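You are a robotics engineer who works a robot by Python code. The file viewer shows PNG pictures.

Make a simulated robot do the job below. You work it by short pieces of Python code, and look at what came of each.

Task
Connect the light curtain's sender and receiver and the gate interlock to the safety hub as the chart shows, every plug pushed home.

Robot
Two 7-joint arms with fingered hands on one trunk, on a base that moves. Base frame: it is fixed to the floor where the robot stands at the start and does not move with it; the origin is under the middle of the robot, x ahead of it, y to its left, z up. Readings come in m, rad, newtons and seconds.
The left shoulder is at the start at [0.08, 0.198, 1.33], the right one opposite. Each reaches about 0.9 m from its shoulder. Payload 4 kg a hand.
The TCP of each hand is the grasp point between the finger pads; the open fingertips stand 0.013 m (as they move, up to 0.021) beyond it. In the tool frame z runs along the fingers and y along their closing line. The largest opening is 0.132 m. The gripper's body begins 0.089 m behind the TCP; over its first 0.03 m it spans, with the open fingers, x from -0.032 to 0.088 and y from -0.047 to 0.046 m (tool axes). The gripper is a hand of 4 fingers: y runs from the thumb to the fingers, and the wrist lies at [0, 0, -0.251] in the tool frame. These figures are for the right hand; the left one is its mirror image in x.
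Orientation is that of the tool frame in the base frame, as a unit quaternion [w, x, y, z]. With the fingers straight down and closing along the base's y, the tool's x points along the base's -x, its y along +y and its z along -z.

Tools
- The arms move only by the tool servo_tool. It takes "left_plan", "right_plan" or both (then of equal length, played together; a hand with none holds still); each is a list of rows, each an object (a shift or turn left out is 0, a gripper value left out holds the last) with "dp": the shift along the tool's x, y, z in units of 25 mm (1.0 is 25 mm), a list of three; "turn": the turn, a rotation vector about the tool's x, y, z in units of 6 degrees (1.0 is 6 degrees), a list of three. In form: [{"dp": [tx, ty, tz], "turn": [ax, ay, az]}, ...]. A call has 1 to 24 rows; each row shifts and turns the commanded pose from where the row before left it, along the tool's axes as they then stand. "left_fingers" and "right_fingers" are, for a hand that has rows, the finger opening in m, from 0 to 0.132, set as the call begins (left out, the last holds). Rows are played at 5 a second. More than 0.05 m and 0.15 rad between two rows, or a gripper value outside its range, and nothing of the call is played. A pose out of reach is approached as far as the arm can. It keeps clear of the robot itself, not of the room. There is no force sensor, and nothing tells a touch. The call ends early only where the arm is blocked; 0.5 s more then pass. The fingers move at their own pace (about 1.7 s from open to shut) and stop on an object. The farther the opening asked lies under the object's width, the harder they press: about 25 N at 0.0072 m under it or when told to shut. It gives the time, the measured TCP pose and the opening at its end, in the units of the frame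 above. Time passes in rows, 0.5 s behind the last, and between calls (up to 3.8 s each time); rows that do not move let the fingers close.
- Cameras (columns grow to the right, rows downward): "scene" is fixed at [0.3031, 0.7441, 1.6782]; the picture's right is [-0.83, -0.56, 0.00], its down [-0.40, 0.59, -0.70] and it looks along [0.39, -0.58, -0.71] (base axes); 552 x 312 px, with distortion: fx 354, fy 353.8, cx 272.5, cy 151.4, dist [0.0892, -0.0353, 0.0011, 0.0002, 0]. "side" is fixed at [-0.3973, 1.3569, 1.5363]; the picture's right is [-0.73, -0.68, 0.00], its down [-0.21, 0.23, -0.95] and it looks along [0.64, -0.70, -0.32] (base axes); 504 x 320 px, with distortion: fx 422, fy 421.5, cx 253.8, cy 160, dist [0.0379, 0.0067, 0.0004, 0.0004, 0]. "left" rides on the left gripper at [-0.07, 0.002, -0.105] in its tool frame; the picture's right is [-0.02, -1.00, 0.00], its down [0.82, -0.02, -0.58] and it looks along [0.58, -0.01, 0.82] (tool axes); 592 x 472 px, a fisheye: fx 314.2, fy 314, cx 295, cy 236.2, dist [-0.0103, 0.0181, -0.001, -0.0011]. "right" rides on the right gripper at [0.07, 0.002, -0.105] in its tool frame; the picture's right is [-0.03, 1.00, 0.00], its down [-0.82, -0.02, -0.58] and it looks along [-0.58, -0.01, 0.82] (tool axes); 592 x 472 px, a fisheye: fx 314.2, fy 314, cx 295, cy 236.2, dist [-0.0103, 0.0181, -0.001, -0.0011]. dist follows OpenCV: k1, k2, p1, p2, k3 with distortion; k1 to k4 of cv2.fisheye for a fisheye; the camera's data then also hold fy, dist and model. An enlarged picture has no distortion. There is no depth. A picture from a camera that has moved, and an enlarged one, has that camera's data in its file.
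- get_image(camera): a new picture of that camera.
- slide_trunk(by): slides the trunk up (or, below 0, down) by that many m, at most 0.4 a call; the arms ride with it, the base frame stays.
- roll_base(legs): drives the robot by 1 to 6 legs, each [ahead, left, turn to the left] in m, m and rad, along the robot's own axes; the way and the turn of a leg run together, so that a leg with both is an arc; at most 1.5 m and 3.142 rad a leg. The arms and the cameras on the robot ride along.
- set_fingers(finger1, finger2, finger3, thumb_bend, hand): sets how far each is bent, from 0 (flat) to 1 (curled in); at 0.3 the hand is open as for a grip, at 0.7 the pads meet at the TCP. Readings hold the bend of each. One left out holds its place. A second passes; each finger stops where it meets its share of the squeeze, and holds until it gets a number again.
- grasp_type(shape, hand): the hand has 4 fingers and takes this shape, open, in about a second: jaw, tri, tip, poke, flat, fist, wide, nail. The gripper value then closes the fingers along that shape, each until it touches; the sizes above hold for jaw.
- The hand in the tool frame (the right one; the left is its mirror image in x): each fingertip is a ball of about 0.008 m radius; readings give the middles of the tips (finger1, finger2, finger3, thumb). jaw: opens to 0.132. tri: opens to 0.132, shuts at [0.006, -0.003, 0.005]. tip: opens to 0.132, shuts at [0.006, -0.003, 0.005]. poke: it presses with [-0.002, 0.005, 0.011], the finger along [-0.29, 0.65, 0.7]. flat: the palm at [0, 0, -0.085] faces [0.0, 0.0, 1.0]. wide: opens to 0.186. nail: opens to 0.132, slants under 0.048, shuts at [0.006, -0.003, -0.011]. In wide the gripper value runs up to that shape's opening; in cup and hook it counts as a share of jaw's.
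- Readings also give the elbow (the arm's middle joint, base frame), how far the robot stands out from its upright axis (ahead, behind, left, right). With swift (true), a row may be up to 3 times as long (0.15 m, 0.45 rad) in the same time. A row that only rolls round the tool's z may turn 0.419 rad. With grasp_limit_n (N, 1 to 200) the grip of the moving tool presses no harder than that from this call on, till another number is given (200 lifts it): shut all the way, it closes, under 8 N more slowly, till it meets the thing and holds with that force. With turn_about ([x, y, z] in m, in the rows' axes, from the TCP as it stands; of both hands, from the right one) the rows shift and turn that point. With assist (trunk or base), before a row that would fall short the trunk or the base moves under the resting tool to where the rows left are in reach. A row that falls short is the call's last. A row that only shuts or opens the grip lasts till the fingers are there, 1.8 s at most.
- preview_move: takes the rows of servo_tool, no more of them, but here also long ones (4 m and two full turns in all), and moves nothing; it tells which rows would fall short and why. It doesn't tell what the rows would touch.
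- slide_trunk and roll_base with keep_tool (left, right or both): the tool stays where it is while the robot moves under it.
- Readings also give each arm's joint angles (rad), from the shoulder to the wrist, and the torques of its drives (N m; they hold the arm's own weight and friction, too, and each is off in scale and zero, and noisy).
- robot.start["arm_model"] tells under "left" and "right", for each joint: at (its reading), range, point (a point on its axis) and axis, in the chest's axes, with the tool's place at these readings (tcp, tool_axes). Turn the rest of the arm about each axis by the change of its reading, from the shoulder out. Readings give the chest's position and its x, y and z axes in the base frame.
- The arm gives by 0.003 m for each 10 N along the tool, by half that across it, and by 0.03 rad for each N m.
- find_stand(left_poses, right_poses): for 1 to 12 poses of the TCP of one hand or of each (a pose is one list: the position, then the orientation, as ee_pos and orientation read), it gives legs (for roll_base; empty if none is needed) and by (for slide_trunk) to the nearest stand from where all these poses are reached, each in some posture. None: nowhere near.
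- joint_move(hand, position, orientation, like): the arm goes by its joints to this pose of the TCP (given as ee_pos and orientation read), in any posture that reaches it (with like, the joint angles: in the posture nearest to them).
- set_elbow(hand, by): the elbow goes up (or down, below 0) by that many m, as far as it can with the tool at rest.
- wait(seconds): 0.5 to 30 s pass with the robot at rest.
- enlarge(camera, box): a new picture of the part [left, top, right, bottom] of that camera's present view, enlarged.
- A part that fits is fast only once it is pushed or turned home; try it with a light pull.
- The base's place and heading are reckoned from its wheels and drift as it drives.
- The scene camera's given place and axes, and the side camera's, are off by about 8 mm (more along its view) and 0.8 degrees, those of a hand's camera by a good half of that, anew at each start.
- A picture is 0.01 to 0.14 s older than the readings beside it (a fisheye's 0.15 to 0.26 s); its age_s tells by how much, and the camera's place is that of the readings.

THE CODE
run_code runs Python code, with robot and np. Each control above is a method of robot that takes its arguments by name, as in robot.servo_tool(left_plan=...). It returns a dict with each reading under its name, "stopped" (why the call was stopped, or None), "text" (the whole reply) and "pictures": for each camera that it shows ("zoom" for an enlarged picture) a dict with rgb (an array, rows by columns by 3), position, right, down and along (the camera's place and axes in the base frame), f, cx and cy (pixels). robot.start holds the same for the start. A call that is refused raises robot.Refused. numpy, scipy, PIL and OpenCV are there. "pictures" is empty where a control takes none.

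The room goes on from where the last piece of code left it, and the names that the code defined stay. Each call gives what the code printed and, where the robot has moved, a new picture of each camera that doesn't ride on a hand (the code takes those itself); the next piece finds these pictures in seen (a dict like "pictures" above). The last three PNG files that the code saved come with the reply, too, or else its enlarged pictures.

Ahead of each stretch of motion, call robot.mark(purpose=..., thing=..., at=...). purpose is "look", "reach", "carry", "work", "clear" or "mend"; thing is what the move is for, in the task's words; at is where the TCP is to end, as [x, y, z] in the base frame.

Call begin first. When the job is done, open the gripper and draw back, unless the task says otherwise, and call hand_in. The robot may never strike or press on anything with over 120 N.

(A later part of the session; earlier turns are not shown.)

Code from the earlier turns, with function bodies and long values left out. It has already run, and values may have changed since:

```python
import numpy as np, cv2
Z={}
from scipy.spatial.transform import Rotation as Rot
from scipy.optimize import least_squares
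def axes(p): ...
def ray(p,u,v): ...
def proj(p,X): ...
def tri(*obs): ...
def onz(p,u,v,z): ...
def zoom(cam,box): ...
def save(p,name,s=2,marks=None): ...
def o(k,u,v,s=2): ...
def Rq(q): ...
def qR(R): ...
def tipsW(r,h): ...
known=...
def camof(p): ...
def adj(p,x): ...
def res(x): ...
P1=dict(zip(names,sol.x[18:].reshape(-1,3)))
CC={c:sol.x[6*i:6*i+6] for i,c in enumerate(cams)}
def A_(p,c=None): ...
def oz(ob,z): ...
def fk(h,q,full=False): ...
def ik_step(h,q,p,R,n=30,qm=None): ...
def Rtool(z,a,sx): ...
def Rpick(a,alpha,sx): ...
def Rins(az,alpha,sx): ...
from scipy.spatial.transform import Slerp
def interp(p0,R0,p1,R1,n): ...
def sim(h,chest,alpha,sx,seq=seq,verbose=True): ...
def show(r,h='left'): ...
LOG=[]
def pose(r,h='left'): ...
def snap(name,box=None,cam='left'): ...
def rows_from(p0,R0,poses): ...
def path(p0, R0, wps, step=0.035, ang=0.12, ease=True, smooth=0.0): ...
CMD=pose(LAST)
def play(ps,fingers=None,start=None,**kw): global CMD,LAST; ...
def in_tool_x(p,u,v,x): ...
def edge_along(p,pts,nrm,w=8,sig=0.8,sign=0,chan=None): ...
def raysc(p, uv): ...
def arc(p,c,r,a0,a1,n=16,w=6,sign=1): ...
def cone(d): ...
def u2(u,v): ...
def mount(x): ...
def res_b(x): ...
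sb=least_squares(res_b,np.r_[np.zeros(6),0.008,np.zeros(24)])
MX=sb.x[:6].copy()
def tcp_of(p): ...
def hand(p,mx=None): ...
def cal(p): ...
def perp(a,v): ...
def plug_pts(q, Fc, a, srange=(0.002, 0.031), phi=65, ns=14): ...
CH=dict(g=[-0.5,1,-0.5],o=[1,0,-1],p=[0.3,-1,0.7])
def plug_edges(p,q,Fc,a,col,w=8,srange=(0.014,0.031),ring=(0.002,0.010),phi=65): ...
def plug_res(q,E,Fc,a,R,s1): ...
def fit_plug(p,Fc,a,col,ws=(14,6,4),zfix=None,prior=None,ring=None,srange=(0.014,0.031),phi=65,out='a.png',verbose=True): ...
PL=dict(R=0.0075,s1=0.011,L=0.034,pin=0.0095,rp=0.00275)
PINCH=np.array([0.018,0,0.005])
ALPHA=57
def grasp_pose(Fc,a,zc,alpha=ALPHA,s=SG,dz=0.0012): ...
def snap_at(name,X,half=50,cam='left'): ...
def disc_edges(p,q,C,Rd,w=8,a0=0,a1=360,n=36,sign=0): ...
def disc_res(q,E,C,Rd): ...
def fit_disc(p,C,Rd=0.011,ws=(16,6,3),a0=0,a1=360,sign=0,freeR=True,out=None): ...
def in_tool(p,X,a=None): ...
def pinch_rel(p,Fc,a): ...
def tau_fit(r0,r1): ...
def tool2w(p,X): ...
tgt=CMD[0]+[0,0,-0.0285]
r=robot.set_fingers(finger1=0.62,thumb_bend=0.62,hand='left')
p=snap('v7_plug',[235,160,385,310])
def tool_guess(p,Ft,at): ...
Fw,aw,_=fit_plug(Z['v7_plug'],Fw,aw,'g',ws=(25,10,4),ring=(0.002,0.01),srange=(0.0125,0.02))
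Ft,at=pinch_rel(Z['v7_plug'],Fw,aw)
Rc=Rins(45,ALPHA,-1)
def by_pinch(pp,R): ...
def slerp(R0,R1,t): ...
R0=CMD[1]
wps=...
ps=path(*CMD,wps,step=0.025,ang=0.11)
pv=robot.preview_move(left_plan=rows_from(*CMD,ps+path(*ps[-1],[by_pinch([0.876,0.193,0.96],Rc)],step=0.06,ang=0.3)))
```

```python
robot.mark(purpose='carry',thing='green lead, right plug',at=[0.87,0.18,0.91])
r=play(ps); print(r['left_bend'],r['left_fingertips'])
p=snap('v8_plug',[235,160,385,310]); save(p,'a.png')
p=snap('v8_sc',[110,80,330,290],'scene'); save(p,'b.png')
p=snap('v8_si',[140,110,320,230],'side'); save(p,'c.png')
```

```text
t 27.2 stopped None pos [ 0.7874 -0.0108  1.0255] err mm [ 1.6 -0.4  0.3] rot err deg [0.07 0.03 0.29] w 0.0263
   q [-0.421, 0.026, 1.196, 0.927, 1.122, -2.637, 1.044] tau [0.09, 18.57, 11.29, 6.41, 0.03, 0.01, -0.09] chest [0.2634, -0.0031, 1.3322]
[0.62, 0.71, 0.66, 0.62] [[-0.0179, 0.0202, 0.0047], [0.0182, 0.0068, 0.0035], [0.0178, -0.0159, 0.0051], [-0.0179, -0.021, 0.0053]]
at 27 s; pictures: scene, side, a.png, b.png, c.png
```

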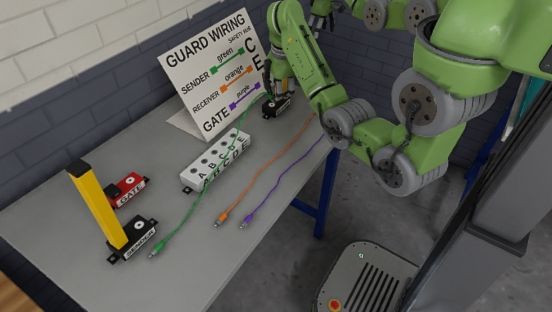

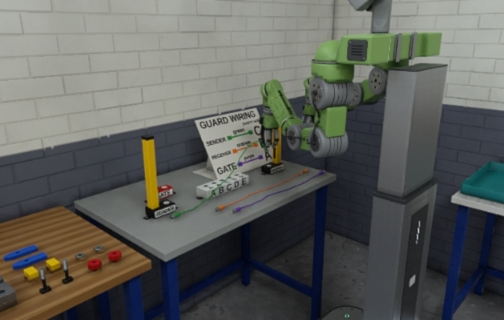

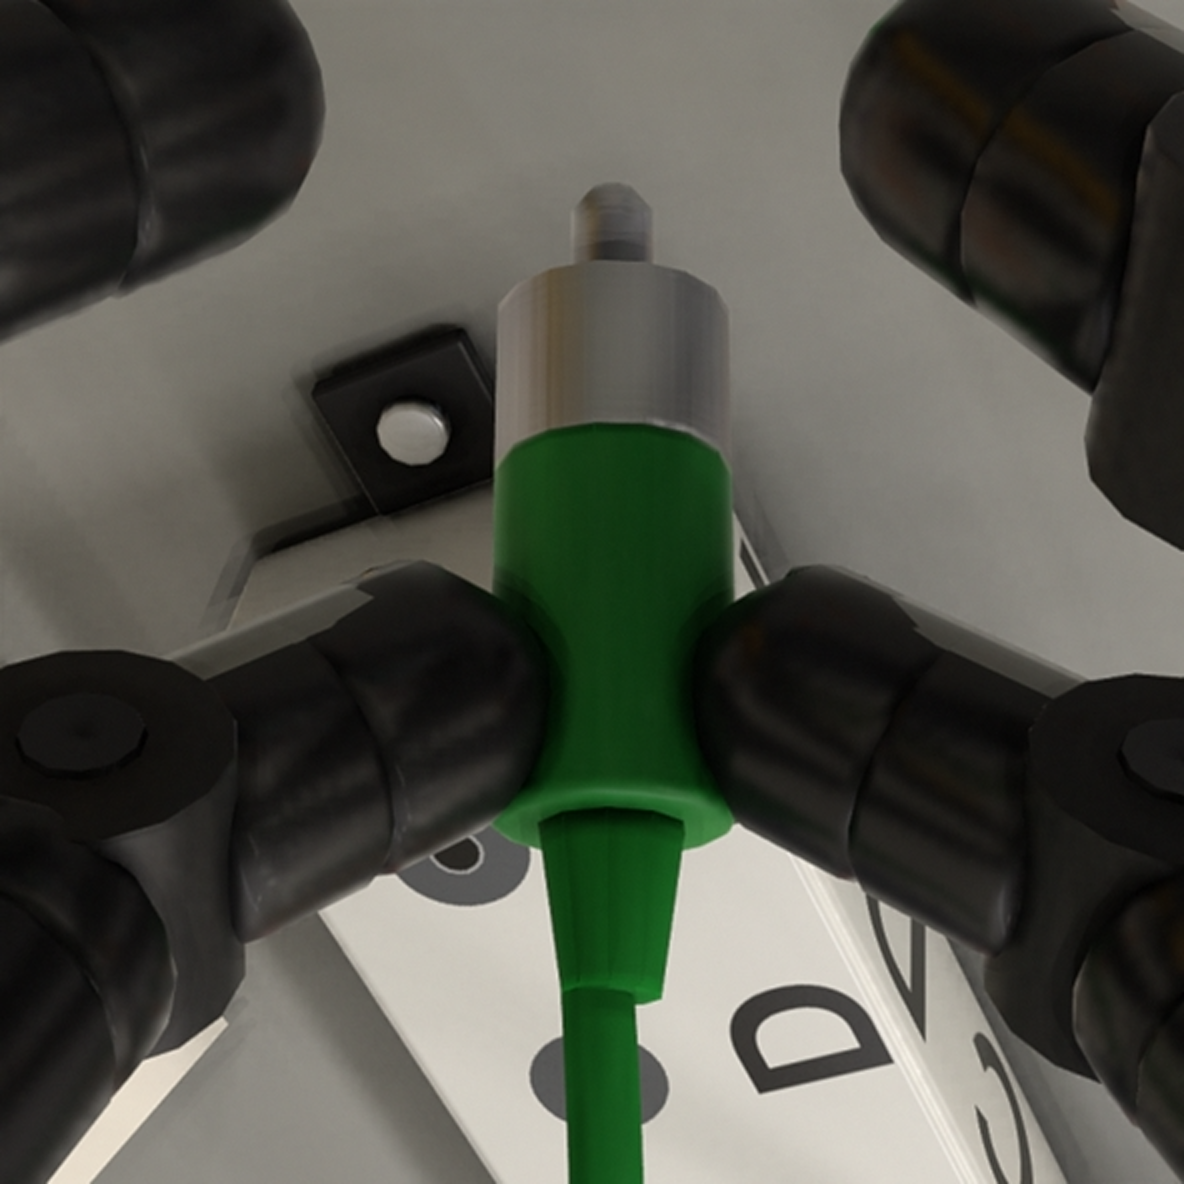

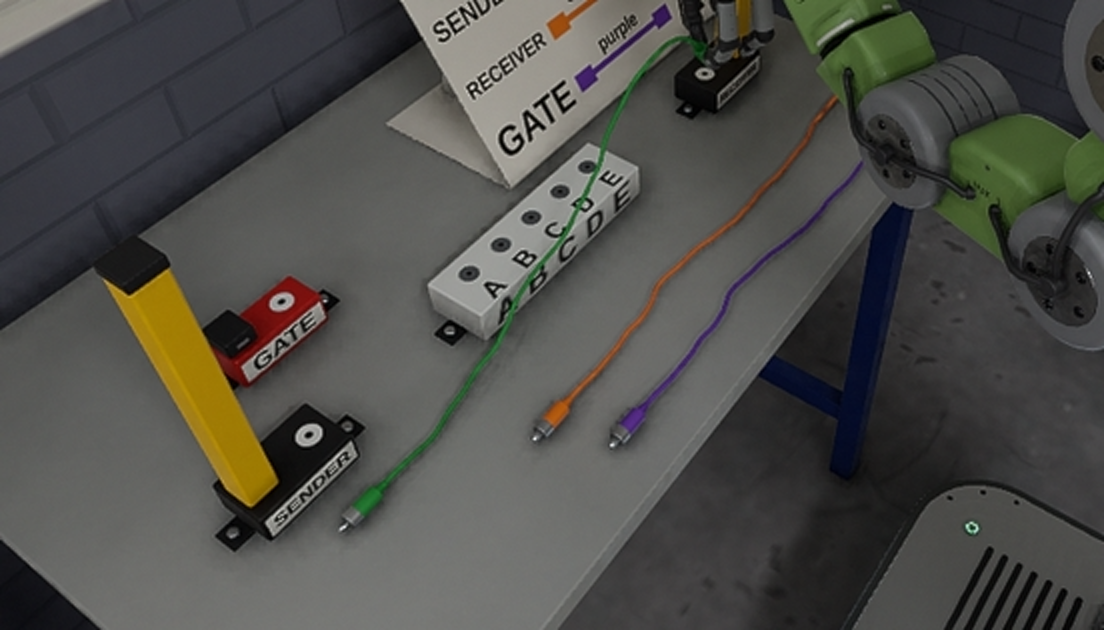

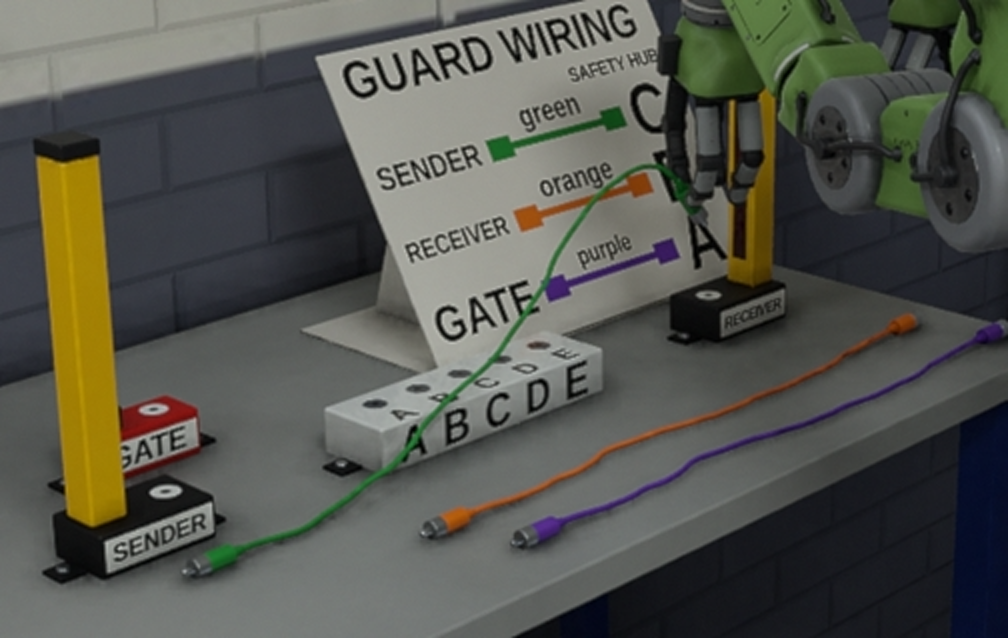

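```python
print('gL tip',onz(cal(Z['v8_sc']),*u2(340,530),0.857),'boot',onz(cal(Z['v8_sc']),*u2(386,485),0.857))
Fw,aw=tool_guess(Z['v8_plug'],Ft,at)
Fw,aw,_=fit_plug(Z['v8_plug'],Fw,aw,'g',ws=(10,4),ring=None,srange=(0.0125,0.019),out=None)
Ft,at=pinch_rel(Z['v8_plug'],Fw,aw)
p=snap_at('v8_sc2',Fw-0.01*aw,30,'scene'); q=cal(p); save(p,'a.png',marks=proj(q,[Fw+0.0095*aw,Fw,Fw-0.034*aw]))
p=snap_at('v8_si2',Fw-0.01*aw,25,'side'); q=cal(p); save(p,'b.png',marks=proj(q,[Fw+0.0095*aw,Fw,Fw-0.034*aw]))
p=snap('v8_full'); save(p,'c.png')
```

```text
gL tip [0.7924 0.5351 0.857 ] boot [0.792  0.4843 0.857 ]
plug face [ 0.791  -0.0038  0.9949] axis [-0.1389 -0.5244 -0.8401] rms mm 0.024
in tool: face [ 0.0085 -0.0047  0.0323] axis [-0.5177 -0.0108  0.8555] theta 31.2 | pinch s mm 28.4 off y 4.4 off n -6.0 [ 0.8555 -0.      0.5177]
at 27 s; pictures: a.png, b.png, c.png
```

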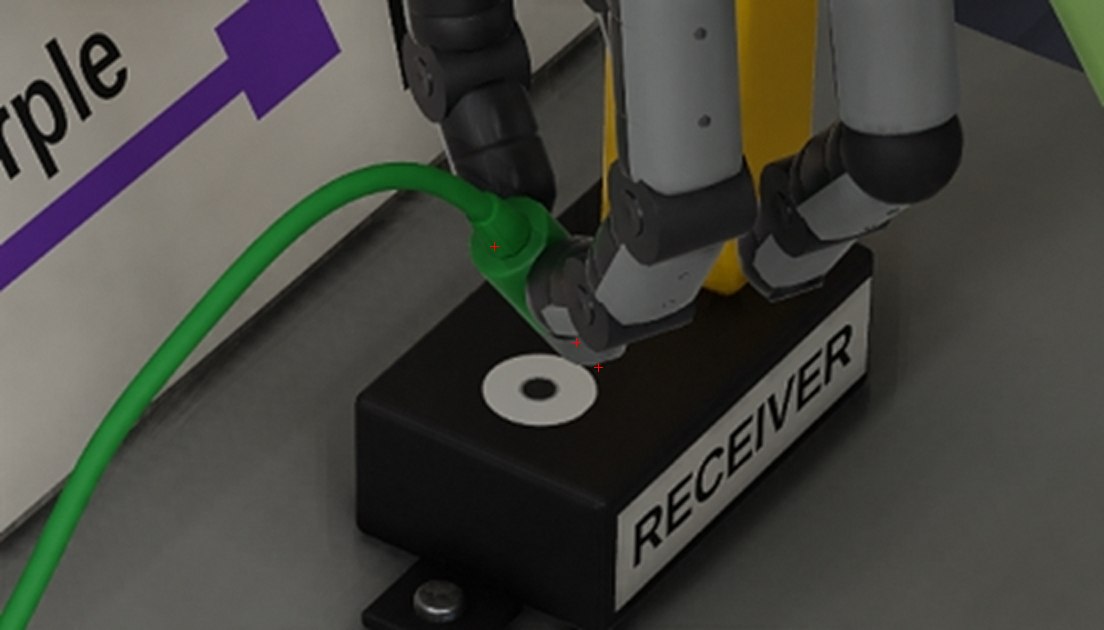

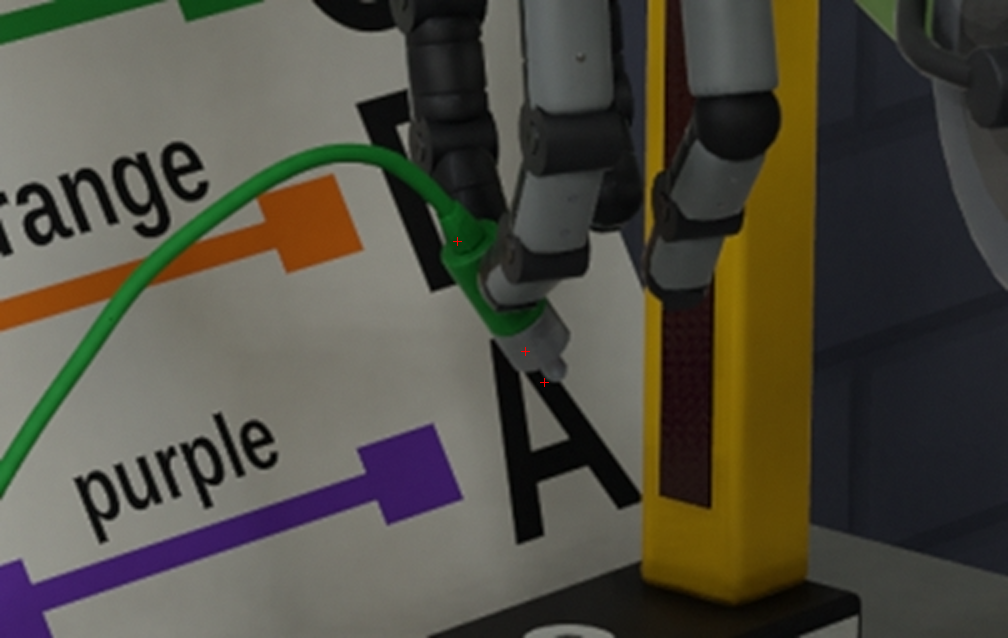

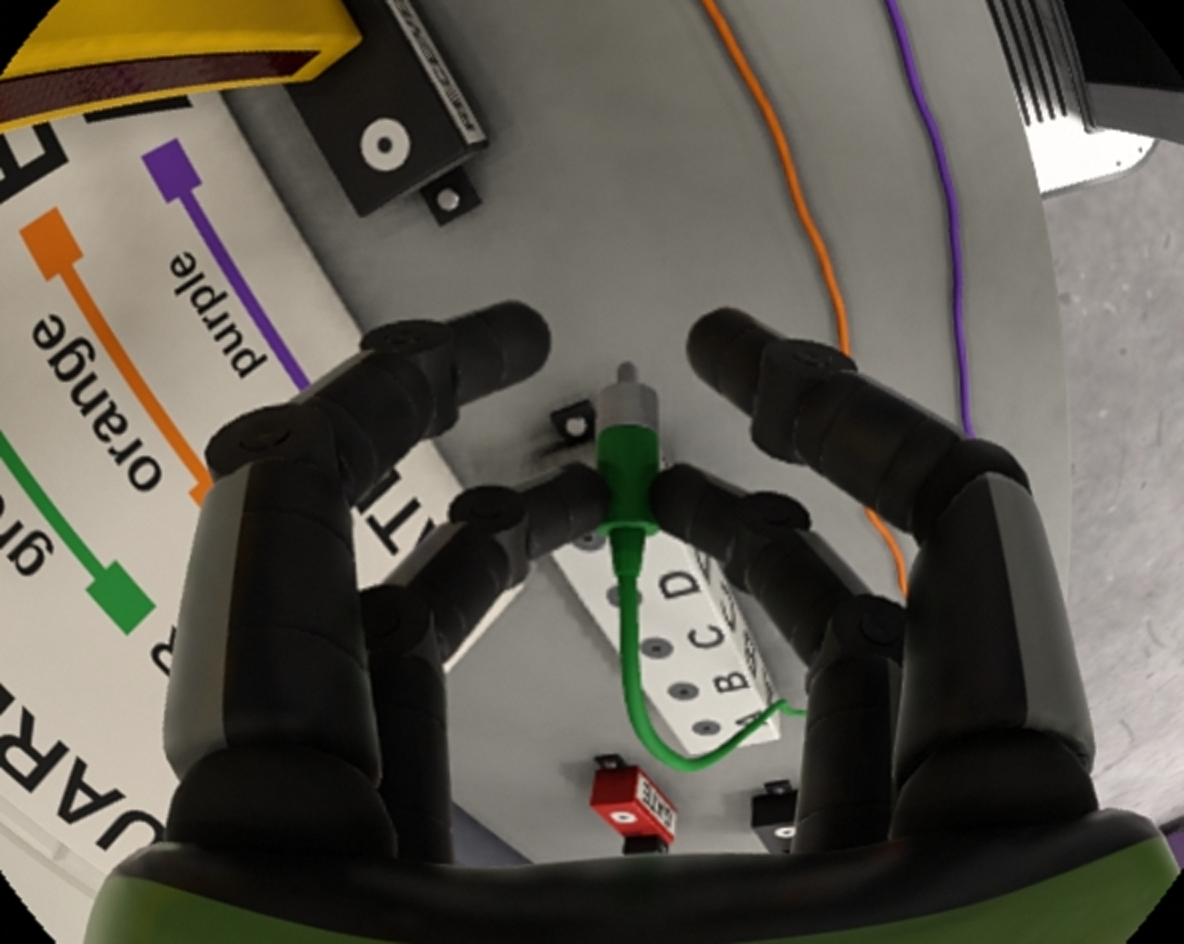

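```python
p=snap_at('v8_hub',P1['B'],50); save(p,'b.png')
p=snap_at('v8_rcv',P1['RCV'],45)
# hand pose that stands the plug upright, for a given face position and azimuth
def Rins_plug(az,at):
    R=Rins(az,ALPHA,-1); v=R@at; ax=np.cross(v,[0,0,-1.]); s=np.linalg.norm(ax)
    return Rot.from_rotvec(ax/s*np.arcsin(s)).as_matrix()@R if s>1e-9 else R
Rc=Rins_plug(45,at)
def by_face(Fw,R,Ft): return (np.array(Fw)-R@Ft,R)
Cs=np.array([0.876,0.195,0.8888])
wps=[by_pinch([0.785,-0.022,1.035],slerp(CMD[1],Rc,0.8)),by_pinch([0.80,0.05,1.025],Rc),by_pinch([0.835,0.13,0.995],Rc),by_face(Cs+[0,0,0.045],Rc,Ft)]
ps=path(*CMD,wps,step=0.025,ang=0.11); print(len(ps))
pv=robot.preview_move(left_plan=rows_from(*CMD,ps)); print(pv['text'])
if 'every row' in pv['text']:
    robot.mark(purpose='carry',thing='green lead, right plug',at=by_face(Cs,Rc,Ft)[0].tolist())
    r=play(ps); print(r['left_bend'],r['left_fingertips'])
    p=snap('v9_full'); save(p,'c.png')
    p=snap('v9_plug',[235,120,385,290]); save(p,'a.png')
```

```text
16
every row is in reach
left fingertips at the last pose, as now bent (base frame): [[0.868, 0.151, 0.945], [0.88, 0.182, 0.965], [0.864, 0.198, 0.963], [0.839, 0.18, 0.945]]
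t 31.0 stopped None pos [0.8647 0.1741 0.9591] err mm [ 2.5 -0.8  2. ] rot err deg [-0.06 -0.09 -0.17] w 0.0263
   q [-0.251, -0.024, 0.892, 1.131, 0.236, -2.059, 0.04] tau [0.06, 17.07, 11.12, 7.02, -0.47, -0.12, -0.12] chest [0.2635, -0.0028, 1.3318]
[0.62, 0.71, 0.66, 0.62] [[-0.0179, 0.0202, 0.0047], [0.0182, 0.0068, 0.0035], [0.0178, -0.0157, 0.0049], [-0.0179, -0.021, 0.0053]]
at 31 s; pictures: scene, side, b.png, c.png, a.png
```

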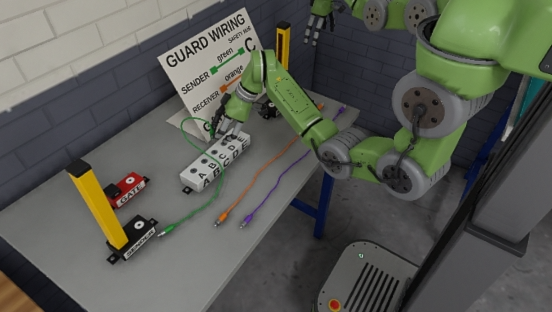

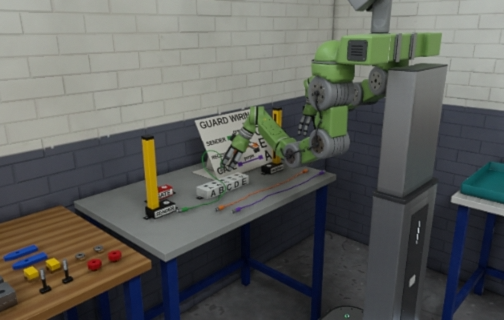

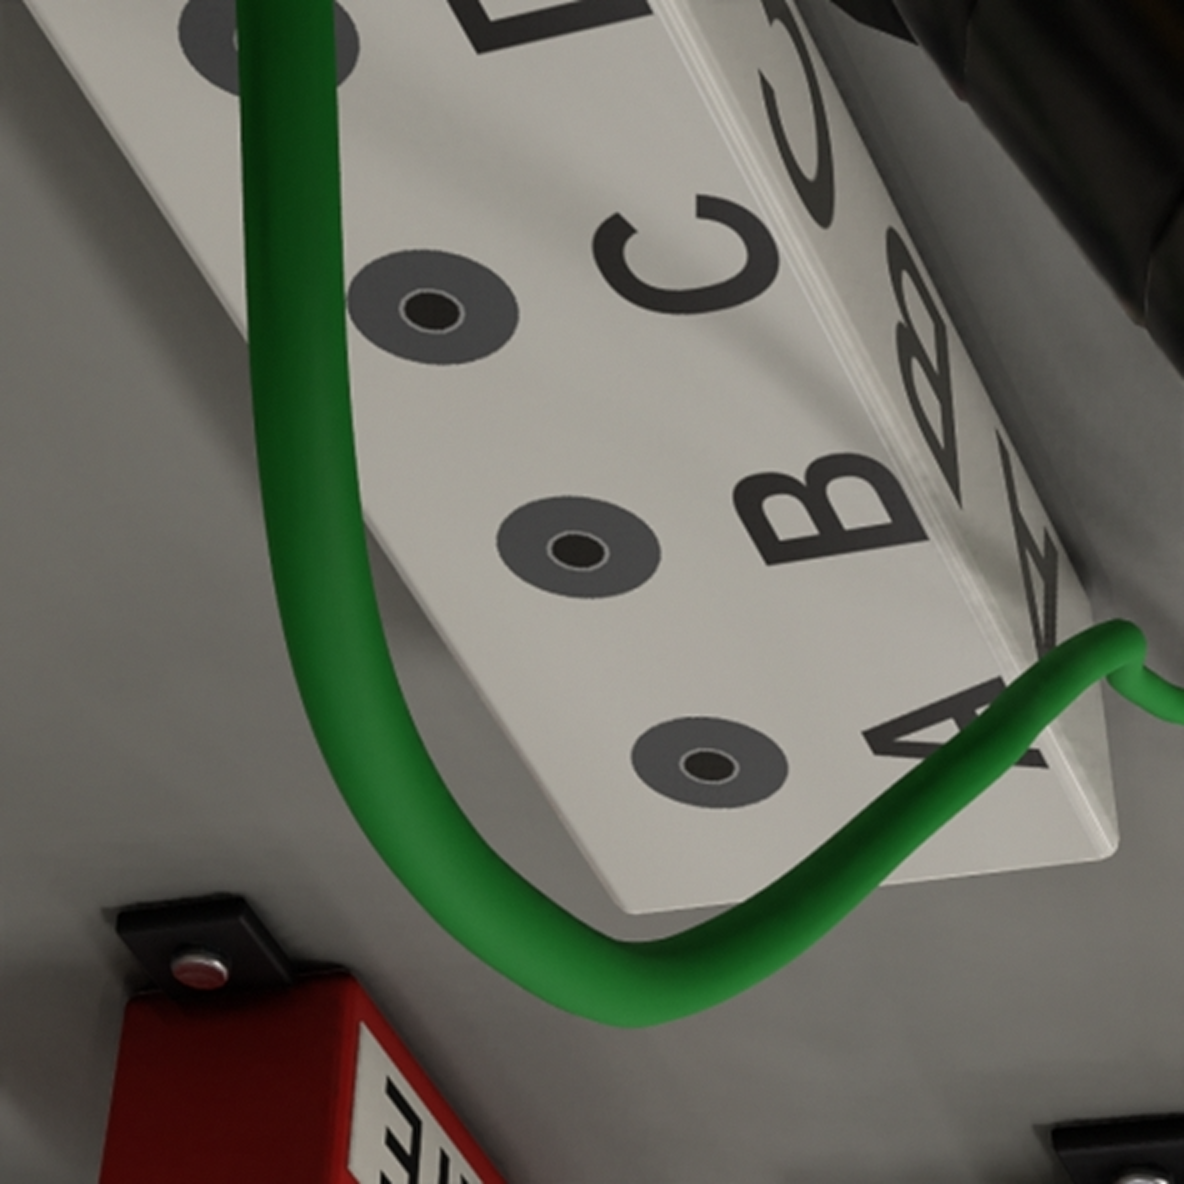

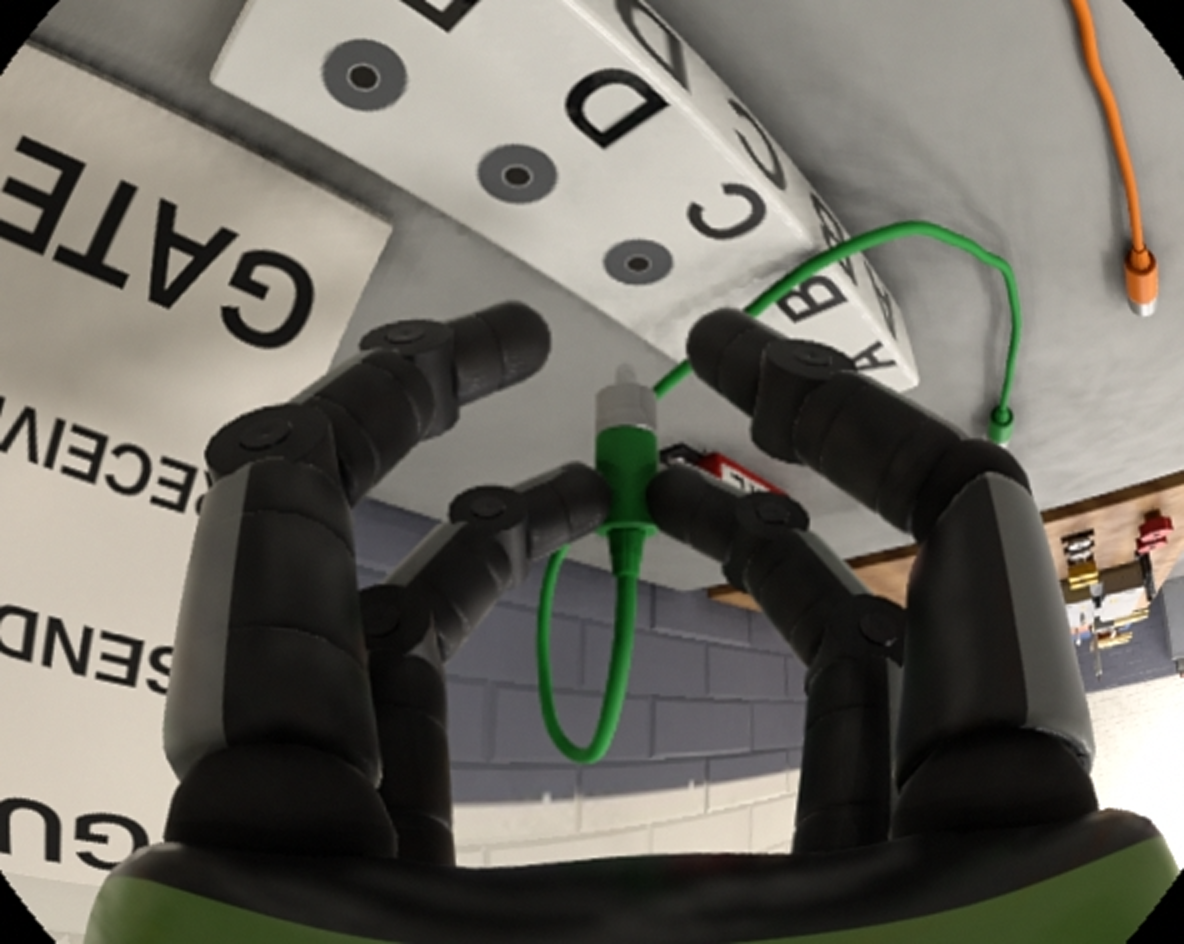

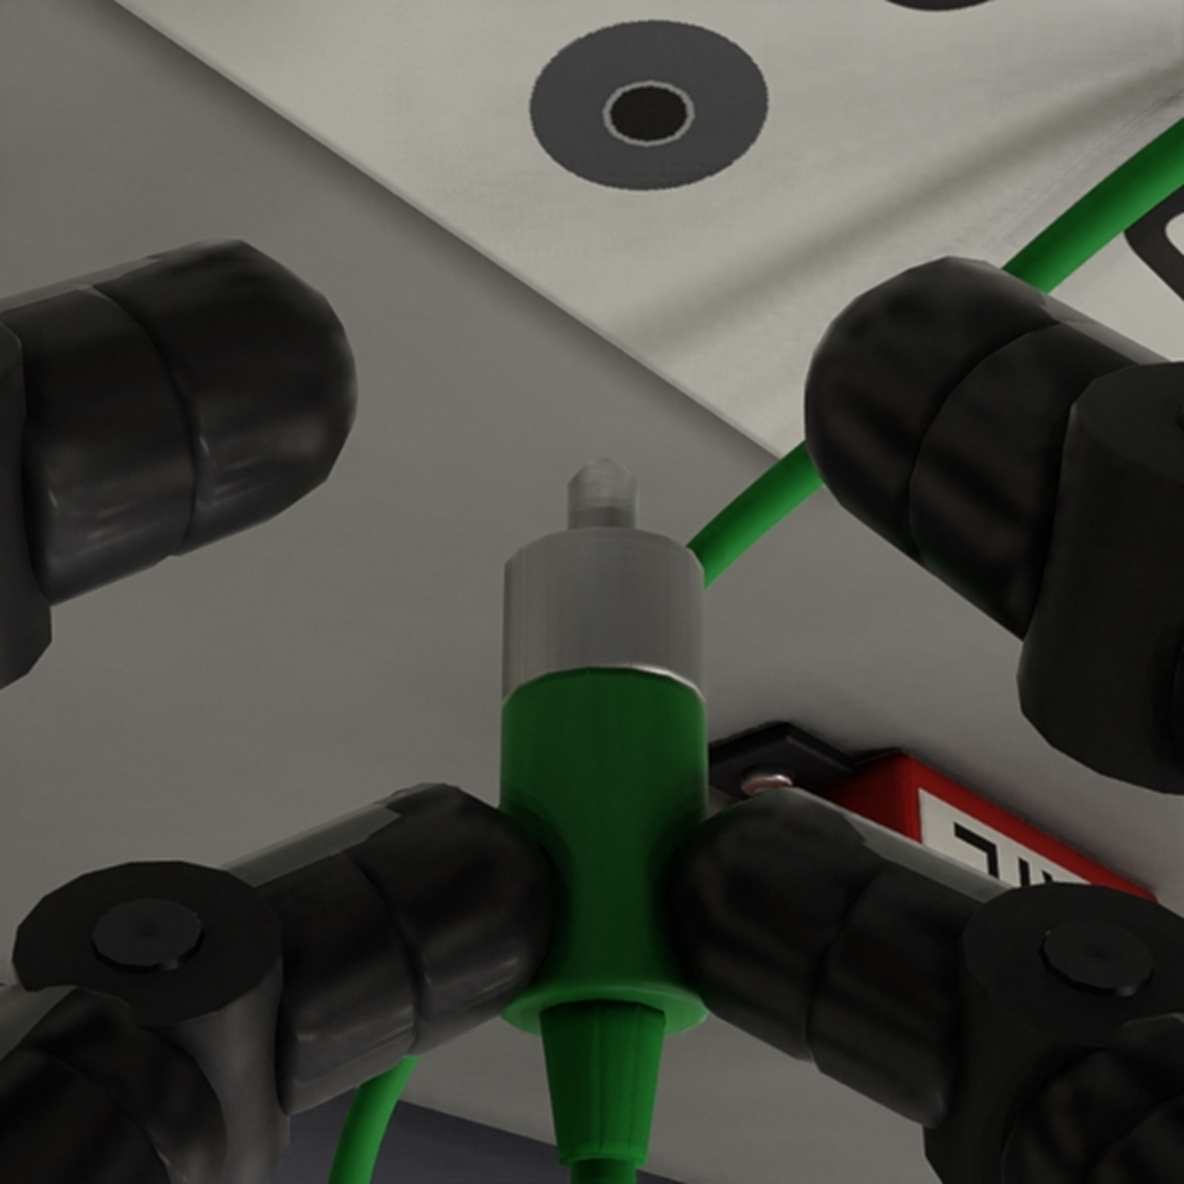

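```python
Fw,aw=tool_guess(Z['v9_plug'],Ft,at)
p=snap_at('v9_p2',Fw-0.012*aw,50)
Fw,aw,E9=fit_plug(p,Fw,aw,'g',ws=(12,5,3),ring=None,srange=(0.0125,0.019),out='a.png')
Ft,at=pinch_rel(p,Fw,aw)
DO={}
def obs_disc(view,name,sock,X,half=50,sign=1,**kw):
    p=snap_at(name,X,half) if name not in Z else Z[name]
    C,Rd,E=fit_disc(p,X,0.011,sign=sign,**kw); DO[(view,sock)]=(p,E); return C
for k in 'CDE': obs_disc('v9','v9_'+k,k,P1[k]+[0,0.002,0],ws=(30,10,3))
for k in 'ABC': obs_disc('v8','v8_hub',k,P1[k]+[0,0.002,0],ws=(14,6,3))
for v in ('v1','v2','v3','v8'): obs_disc(v,v+'_rcv','RCV',[0.8674,-0.107,0.884],sign=-1)
p=snap_at('v9_sc',Cs+[0,0,0.035],35,'scene'); q=cal(p); save(p,'b.png',marks=proj(q,[Fw+0.0095*aw,Fw,Fw-0.034*aw]))
p=snap_at('v9_si',Cs+[0,0,0.035],30,'side'); q=cal(p); save(p,'c.png',marks=proj(q,[Fw+0.0095*aw,Fw,Fw-0.034*aw]))
```

```text
plug face [0.8786 0.1945 0.9371] axis [-0.0051  0.0049 -1.    ] rms mm 0.037
in tool: face [ 0.0087 -0.0046  0.0322] axis [-0.518  -0.0207  0.8551] theta 31.2 | pinch s mm 28.2 off y 4.1 off n -6.2 [ 0.8551 -0.      0.518 ]
disc [0.8773 0.1984 0.8888] R mm 10.156 rms mm 0.034
disc [0.8778 0.152  0.8888] R mm 10.2 rms mm 0.032
disc [0.8783 0.1054 0.8888] R mm 10.189 rms mm 0.04
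disc [0.8736 0.2874 0.8888] R mm 9.975 rms mm 0.037
disc [0.874  0.2419 0.8888] R mm 9.989 rms mm 0.035
disc [0.8744 0.1964 0.8888] R mm 9.989 rms mm 0.049
disc [ 0.8674 -0.1071  0.884 ] R mm 11.297 rms mm 0.051
disc [ 0.8683 -0.1066  0.884 ] R mm 11.233 rms mm 0.065
disc [ 0.8668 -0.1062  0.884 ] R mm 11.261 rms mm 0.06
disc [ 0.8672 -0.1059  0.884 ] R mm 11.204 rms mm 0.042
at 31 s; pictures: a.png, b.png, c.png
```

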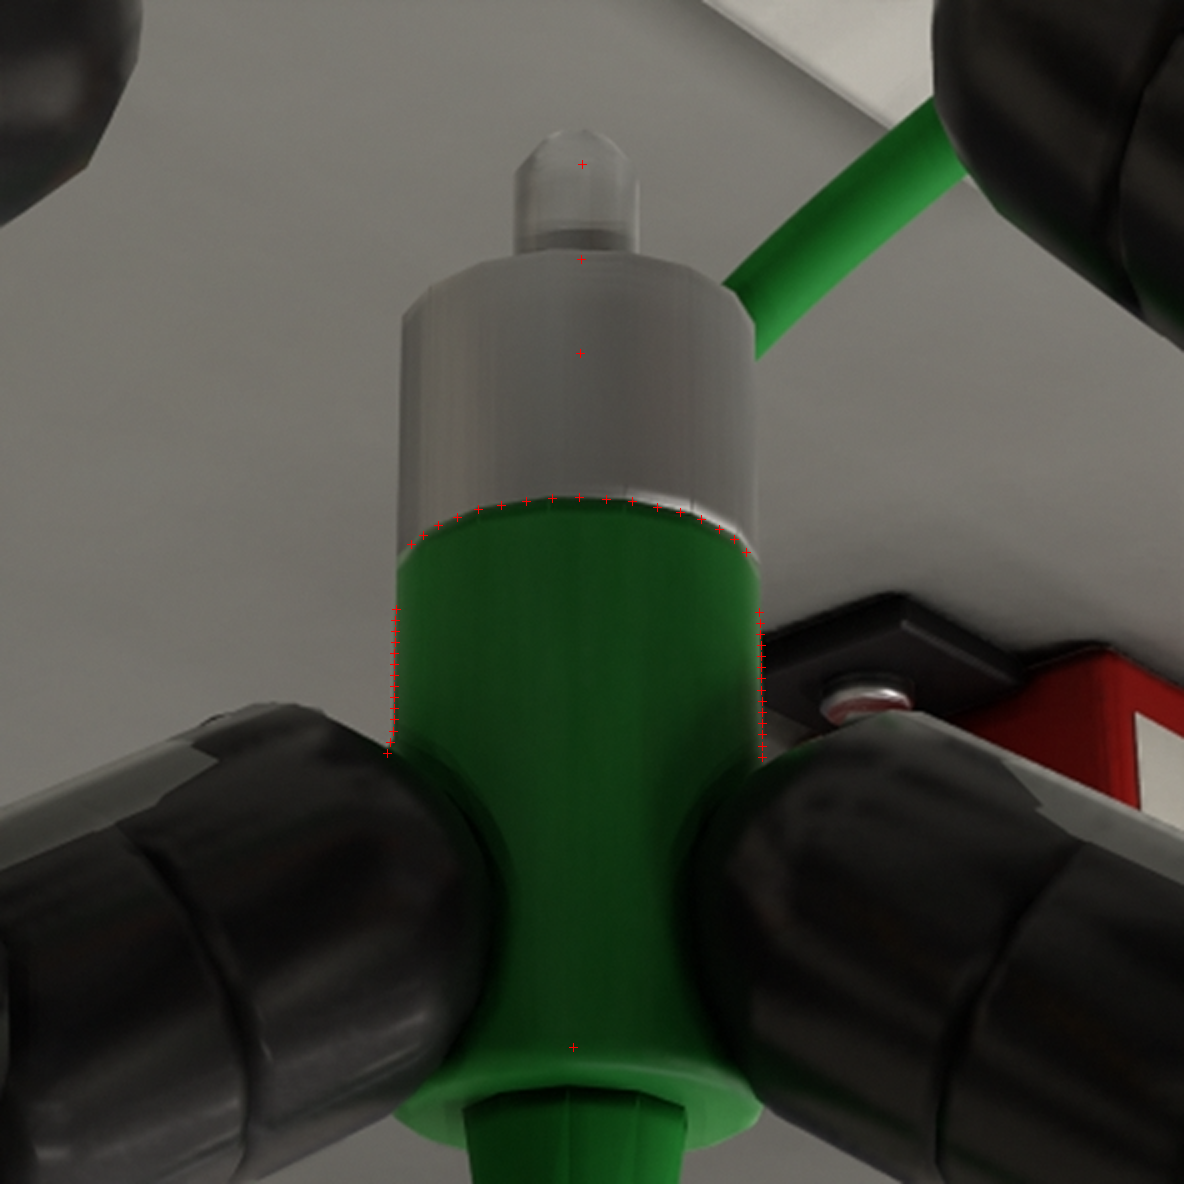

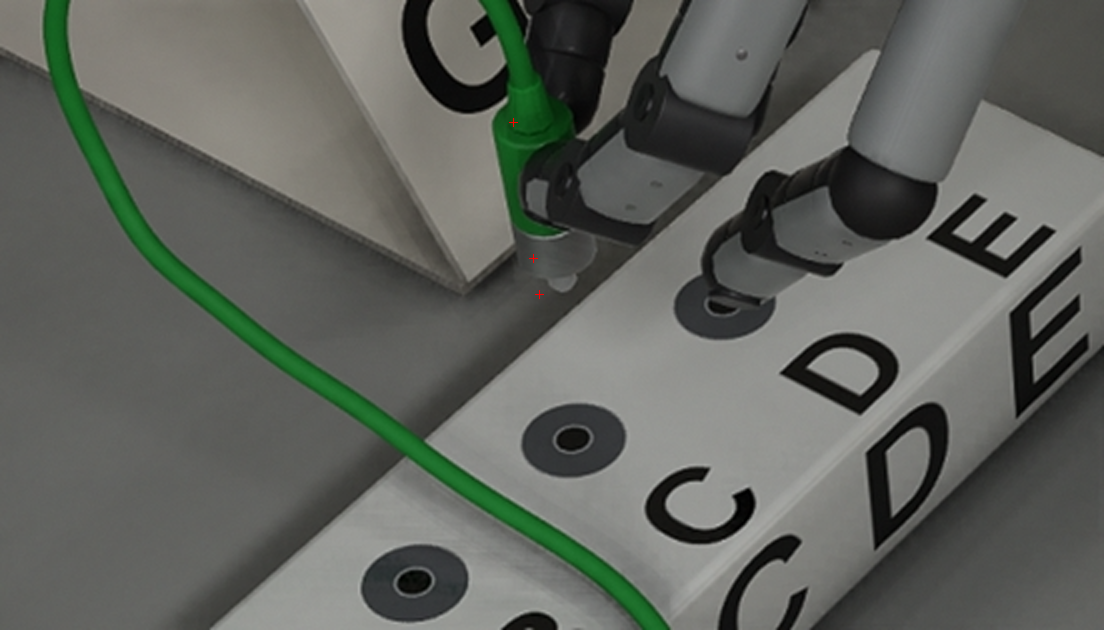

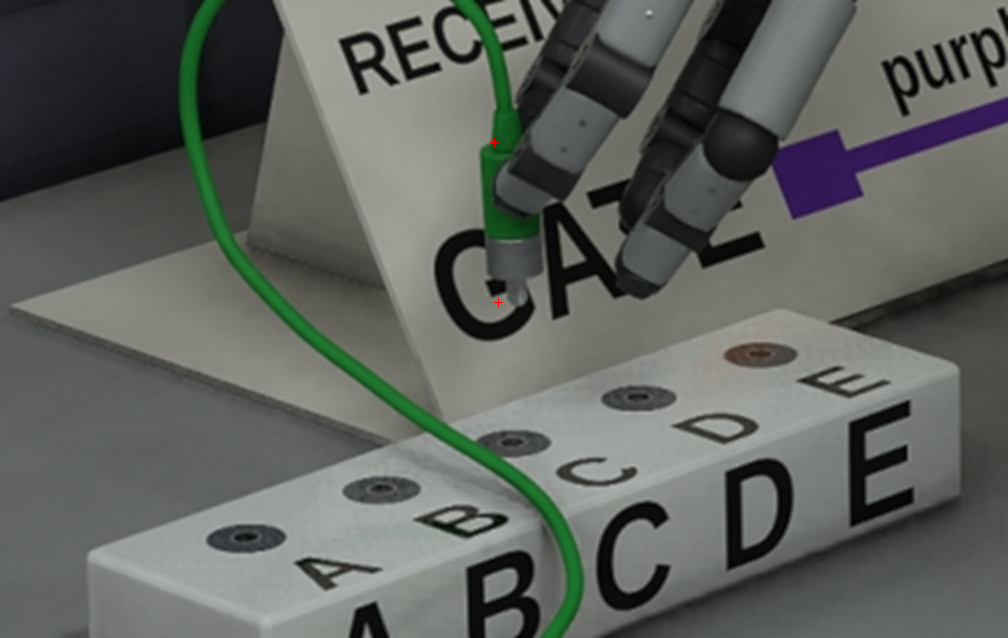

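```python
for k in ('hub_sc','snd_sc','rcv_sc'): Z[k]['cam']='scene'
for k in ('hub_si','snd_si'): Z[k]['cam']='side'
FO={}
def obs_fixed(name,sock,X,sign,Rd=0.0101):
    p=Z[name]; C,Rd,E=fit_disc(p,X,Rd,ws=(4,3,2),sign=sign); FO[(name,sock)]=(p,E)
for k in 'ABCDE': obs_fixed('hub_sc',k,P1[k],1); obs_fixed('hub_si',k,P1[k],1)
for k in ('SND','GATE'): obs_fixed('snd_sc',k,P1[k],-1,0.0112); obs_fixed('snd_si',k,P1[k],-1,0.0112)
obs_fixed('rcv_sc','RCV',P1['RCV'],-1,0.0112)
SOCK={k:P1[k].copy() for k in ['A','B','C','D','E','SND','RCV','GATE']}
VD={}   # per-view pose corrections
def hand_v(p,mx,dv):
    cp,ca=mount(mx); pt,Rt=tcp_of(p); pt=pt+dv[:3]; Rt=Rot.from_rotvec(dv[3:]).as_matrix()@Rt; q=dict(p)
    q['position']=pt+Rt@cp; q['right'],q['down'],q['along']=ca@Rt.T; return q
READ={'v1':LOG[0][1],'v2':LOG[1][1],'v3':LOG[2][1],'v8':LOG[-2][1],'v9':LOG[-1][1]}
RAD=dict(hub=0.0101,RCV=0.01125,SND=0.01125,GATE=0.01125)
Hb=sb.jac.T@sb.jac; Cb=np.linalg.inv(Hb)[:6,:6]; Lb=np.linalg.cholesky(np.linalg.inv(Cb)); MX0=sb.x[:6].copy()
def cdisc(q,E,C,Rd): return disc_res(q,E,C,Rd)
def run_ba():
    global MX
    views=sorted({v for v,s in DO}); vp={v:[p for (vv,s),(p,E) in DO.items() if vv==v][0] for v in views}
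    hub0=np.r_[SOCK['C'],np.arctan2(SOCK['E'][0]-SOCK['A'][0],SOCK['A'][1]-SOCK['E'][1]),0.046]
    x0=np.r_[MX,CC['scene'],CC['side'],hub0,SOCK['SND'],SOCK['RCV'],SOCK['GATE'],RAD['hub'],RAD['RCV'],RAD['GATE'],np.concatenate([VD.get(v,np.zeros(6)) for v in views])]
    def un(x):
        h=x[18:23]; dirn=np.array([-np.sin(h[3]),np.cos(h[3]),0]); So={k:h[:3]+(2-i)*h[4]*dirn for i,k in enumerate('ABCDE')}
        So.update(SND=x[23:26],RCV=x[26:29],GATE=x[29:32]); Ra={k:x[32] for k in 'ABCDE'}; Ra.update(RCV=x[33],SND=x[33],GATE=x[34])
        return x[:6],dict(scene=x[6:12],side=x[12:18]),So,Ra,{v:x[35+6*i:41+6*i] for i,v in enumerate(views)}
    def rs(x):
        mx,C,So,Ra,dv=un(x); r=list(Lb.T@(mx-MX0))
        for c in C: r+=list(C[c][:3]/0.008)+list(C[c][3:]/0.01)
        for v in views:
            pr,Rr=pose(READ[v]); pt,Rt=tcp_of(vp[v])
            r+=list(dv[v][:3]/0.0007)+list((dv[v][:3]-(pr-pt))/0.0007)+list(dv[v][3:]/0.0015)
        r.append((So['SND'][2]-So['RCV'][2])/0.0001)
        for (v,s),(p,E) in DO.items(): r+=list(disc_res(hand_v(p,mx,dv[v]),E,So[s],Ra[s])/0.00012)
        for (n,s),(p,E) in FO.items(): r+=list(disc_res(adj(p,C[p['cam']]),E,So[s],Ra[s])/0.0004)
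        for c,ob,Xk in known: r+=list((proj(adj(ob[0],C[c]),Xk)-ob[1:])/ob[0]['f']/0.005)
        return np.array(r)
    s=least_squares(rs,x0,x_scale=1e-3,loss='soft_l1',f_scale=2.0)
    MX,C,So,Ra,dv=un(s.x); MX=MX.copy(); CC.update(C); SOCK.update(So); VD.update(dv); RAD.update(hub=Ra['A'],RCV=Ra['RCV'],SND=Ra['SND'],GATE=Ra['GATE'])
    sd=np.sqrt(np.diag(np.linalg.inv(s.jac.T@s.jac)))
    print('cost',round(s.cost,1),len(s.fun),'mount',MX[:3]*1e3,np.degrees(MX[3:]),'sd',sd[:3]*1e3,np.degrees(sd[3:6])); print('spacing',s.x[22],'R',{k:round(v*1e3,2) for k,v in RAD.items()})
    for k in SOCK: print(' ',k,SOCK[k])
    for v in views[-6:]: print(' ',v,VD[v][:3]*1e3,np.degrees(VD[v][3:]))
    print(CC['scene'],CC['side'],np.degrees(sd[9:12]),np.degrees(sd[15:18]))
run_ba()
```

```text
disc [0.8757 0.2855 0.8888] R mm 9.997 rms mm 0.025
disc [0.8756 0.2854 0.8888] R mm 9.774 rms mm 0.036
disc [0.876  0.2395 0.8888] R mm 9.989 rms mm 0.037
disc [0.8758 0.2396 0.8888] R mm 9.795 rms mm 0.045
disc [0.8763 0.1935 0.8888] R mm 9.994 rms mm 0.036
disc [0.876  0.1936 0.8888] R mm 9.805 rms mm 0.045
disc [0.8766 0.1474 0.8888] R mm 9.973 rms mm 0.025
disc [0.8763 0.1477 0.8888] R mm 9.777 rms mm 0.052
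disc [0.877  0.1014 0.8888] R mm 9.928 rms mm 0.03
disc [0.8765 0.102  0.8888] R mm 9.715 rms mm 0.043
disc [0.8648 0.4953 0.884 ] R mm 11.212 rms mm 0.048
disc [0.8648 0.4949 0.884 ] R mm 11.258 rms mm 0.087
disc [0.995  0.4121 0.8897] R mm 11.198 rms mm 0.061
disc [0.9936 0.4126 0.8897] R mm 11.222 rms mm 0.098
disc [ 0.8682 -0.1088  0.8839] R mm 11.187 rms mm 0.045
cost 49.8 988 mount [3.9232 4.2301 0.7044] [-0.0279  0.1274  0.0946] sd [0.2304 0.2806 0.2897] [0.0962 0.0777 0.0837]
spacing 0.04581388218272223 R {'hub': np.float64(10.0), 'RCV': np.float64(11.12), 'SND': np.float64(11.12), 'GATE': np.float64(11.2)}
  A [0.8752 0.288  0.8905]
  B [0.8753 0.2421 0.8905]
  C [0.8755 0.1963 0.8905]
  D [0.8756 0.1505 0.8905]
  E [0.8758 0.1047 0.8905]
  SND [0.8652 0.4972 0.8853]
  RCV [ 0.867  -0.1049  0.8852]
  GATE [0.9954 0.4139 0.8905]
  v1 [ 0.1608 -0.1347 -0.4499] [0.0402 0.0139 0.0082]
  v2 [-0.8957  0.4661  0.6609] [ 0.0123  0.0032 -0.0029]
  v3 [0.6849 0.0176 0.6459] [ 0.0051 -0.0072  0.0257]
  v8 [ 0.3817  0.0947 -0.9024] [-0.0055 -0.0169 -0.0455]
  v9 [-0.5707 -0.626  -0.627 ] [ 0.0252  0.0693 -0.0137]
[ 0.0067 -0.0119 -0.0076 -0.008   0.0105 -0.0027] [-0.0084  0.0076  0.0034 -0.0049 -0.0093  0.0042] [0.1045 0.2465 0.0928] [0.0516 0.1724 0.1093]
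at 31 s; pictures: none, as the robot has not moved
```

```python
def calv(p,v): return hand_v(p,MX,VD[v]) if p['cam']=='left' else adj(p,CC[p['cam']])
def tcp_v(p,v):
    pt,Rt=tcp_of(p); return pt+VD[v][:3],Rot.from_rotvec(VD[v][3:]).as_matrix()@Rt
def multi_fit(items,Fc,a,col,ws=(6,3,2),outs=('a.png','b.png','c.png')):
    # items: (picture, calibrated camera, {edge key: range}, sigma)
    Fc=np.array(Fc,float); a=np.array(a,float)
    for w in ws:
        Es=[]
        for p,q,spec,sg in items:
            E={}; ww=w*(2 if p['cam']=='left' else 1)
            for k,rg in spec.items():
                if k=='cb':
                    m=plug_pts(q,Fc,a,phi=rg); E[k]=edge_along(p,*m['cb'],w=ww,sign=1,chan=CH[col])[0]
                else:
                    m=plug_pts(q,Fc,a,rg,ns=10); side=k[1:3]
                    E[k]=edge_along(p,*m[side],w=ww,**(dict(sign=-1,chan=CH[col]) if k[0]=='c' else {}))[0]
            Es.append(E)
        e1=perp(a,np.array([.3,.8,.5])); e2=np.cross(a,e1)
        def un(x):
            aa=a+x[3]*e1+x[4]*e2; return Fc+x[:3],aa/np.linalg.norm(aa)
        def rs(x):
            F_,a_=un(x); r=[]
            for i,((p,q,spec,sg),E) in enumerate(zip(items,Es)):
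                r+=list(plug_res(q,E,F_,a_,PL['R']+x[5+i],PL['s1'])/sg); r.append(x[5+i]/0.00015)
            return np.array(r)
        s=least_squares(rs,np.zeros(5+len(items)),loss='soft_l1',x_scale=[1e-3]*3+[0.02]*2+[1e-4]*len(items)); Fc,a=un(s.x)
    sd=np.sqrt(np.diag(np.linalg.inv(s.jac.T@s.jac)))
    print('face',Fc,'axis',a,'dR',s.x[5:]*1e3,'cost',round(s.cost,1),'sd',sd[:3]*1e3,np.degrees(sd[3:5]))
    for (p,q,spec,sg),E,o_ in zip(items,Es,outs):
        if o_: save(p,o_,marks=np.vstack(list(E.values())+[plug_pts(q,Fc,a)['marks'],proj(q,Fc-0.0435*a)]))
    return Fc,a
ph,psc,psi=Z['v9_p2'],Z['v9_sc'],Z['v9_si']
qh,qsc,qsi=calv(ph,'v9'),calv(psc,'v9'),calv(psi,'v9')
tipX,e=tri((qh,*u2(577,150)),(qsc,*u2(565,287)),(qsi,*u2(517,306))); print(tipX,e)
bootX,e=tri((calv(Z['v9_plug'],'v9'),*u2(603,1161)),(qsc,*u2(523,87)),(qsi,*u2(506,110))); print(bootX,e,np.linalg.norm(tipX-bootX))
aw=(tipX-bootX)/np.linalg.norm(tipX-bootX); print(aw); Fw=tipX-0.0095*aw
print(plug_pts(qsi,Fw,aw)['s+'][0][0],plug_pts(qsi,Fw,aw)['s-'][0][0],plug_pts(qsc,Fw,aw)['s+'][0][0],plug_pts(qsc,Fw,aw)['s-'][0][0])
```

```text
[0.8765 0.192  0.9276] [0.0004, 0.0003, 0.0004]
[0.8773 0.1937 0.9807] [0.0007, 0.001, 0.0005] 0.05310275434526946
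[-0.016  -0.0311 -0.9994]
[242.6191 132.2222] [271.5026 130.3259] [257.2957 125.5417] [297.05   118.1975]
at 31 s; pictures: none, as the robot has not moved
```

```python
items=[(ph,qh,{'cs+':(0.0125,0.018),'cs-':(0.0125,0.018),'rs+':(0.002,0.01),'rs-':(0.003,0.01),'cb':60},0.00008),
(psc,qsc,{'cs+':(0.013,0.031),'rs+':(0.002,0.009),'rs-':(0.002,0.008)},0.0002),
(psi,qsi,{'cs+':(0.013,0.032),'cs-':(0.0125,0.017),'rs+':(0.002,0.009),'rs-':(0.002,0.009)},0.0002)]
Fw,aw=multi_fit(items,Fw,aw,'g')
pt,Rt=tcp_v(ph,'v9'); Ft,at=Rt.T@(Fw-pt),Rt.T@aw; v=PINCH-Ft; s=-v@at; print(Ft,at,np.degrees(np.arctan2(-at[0],at[2])),s,(v+s*at))
```

```text
face [0.8766 0.1919 0.9376] axis [-0.0115 -0.0231 -0.9997] dR [-0.139   0.2063  0.2175] cost 66.9 sd [0.0462 0.0501 0.0468] [0.1956 0.1619]
[ 0.0072 -0.0042  0.03  ] [-0.5383 -0.0042  0.8428] 32.566399002365834 0.02694766259249334 [-0.0037  0.0041 -0.0023]
at 31 s; pictures: a.png, b.png, c.png
```

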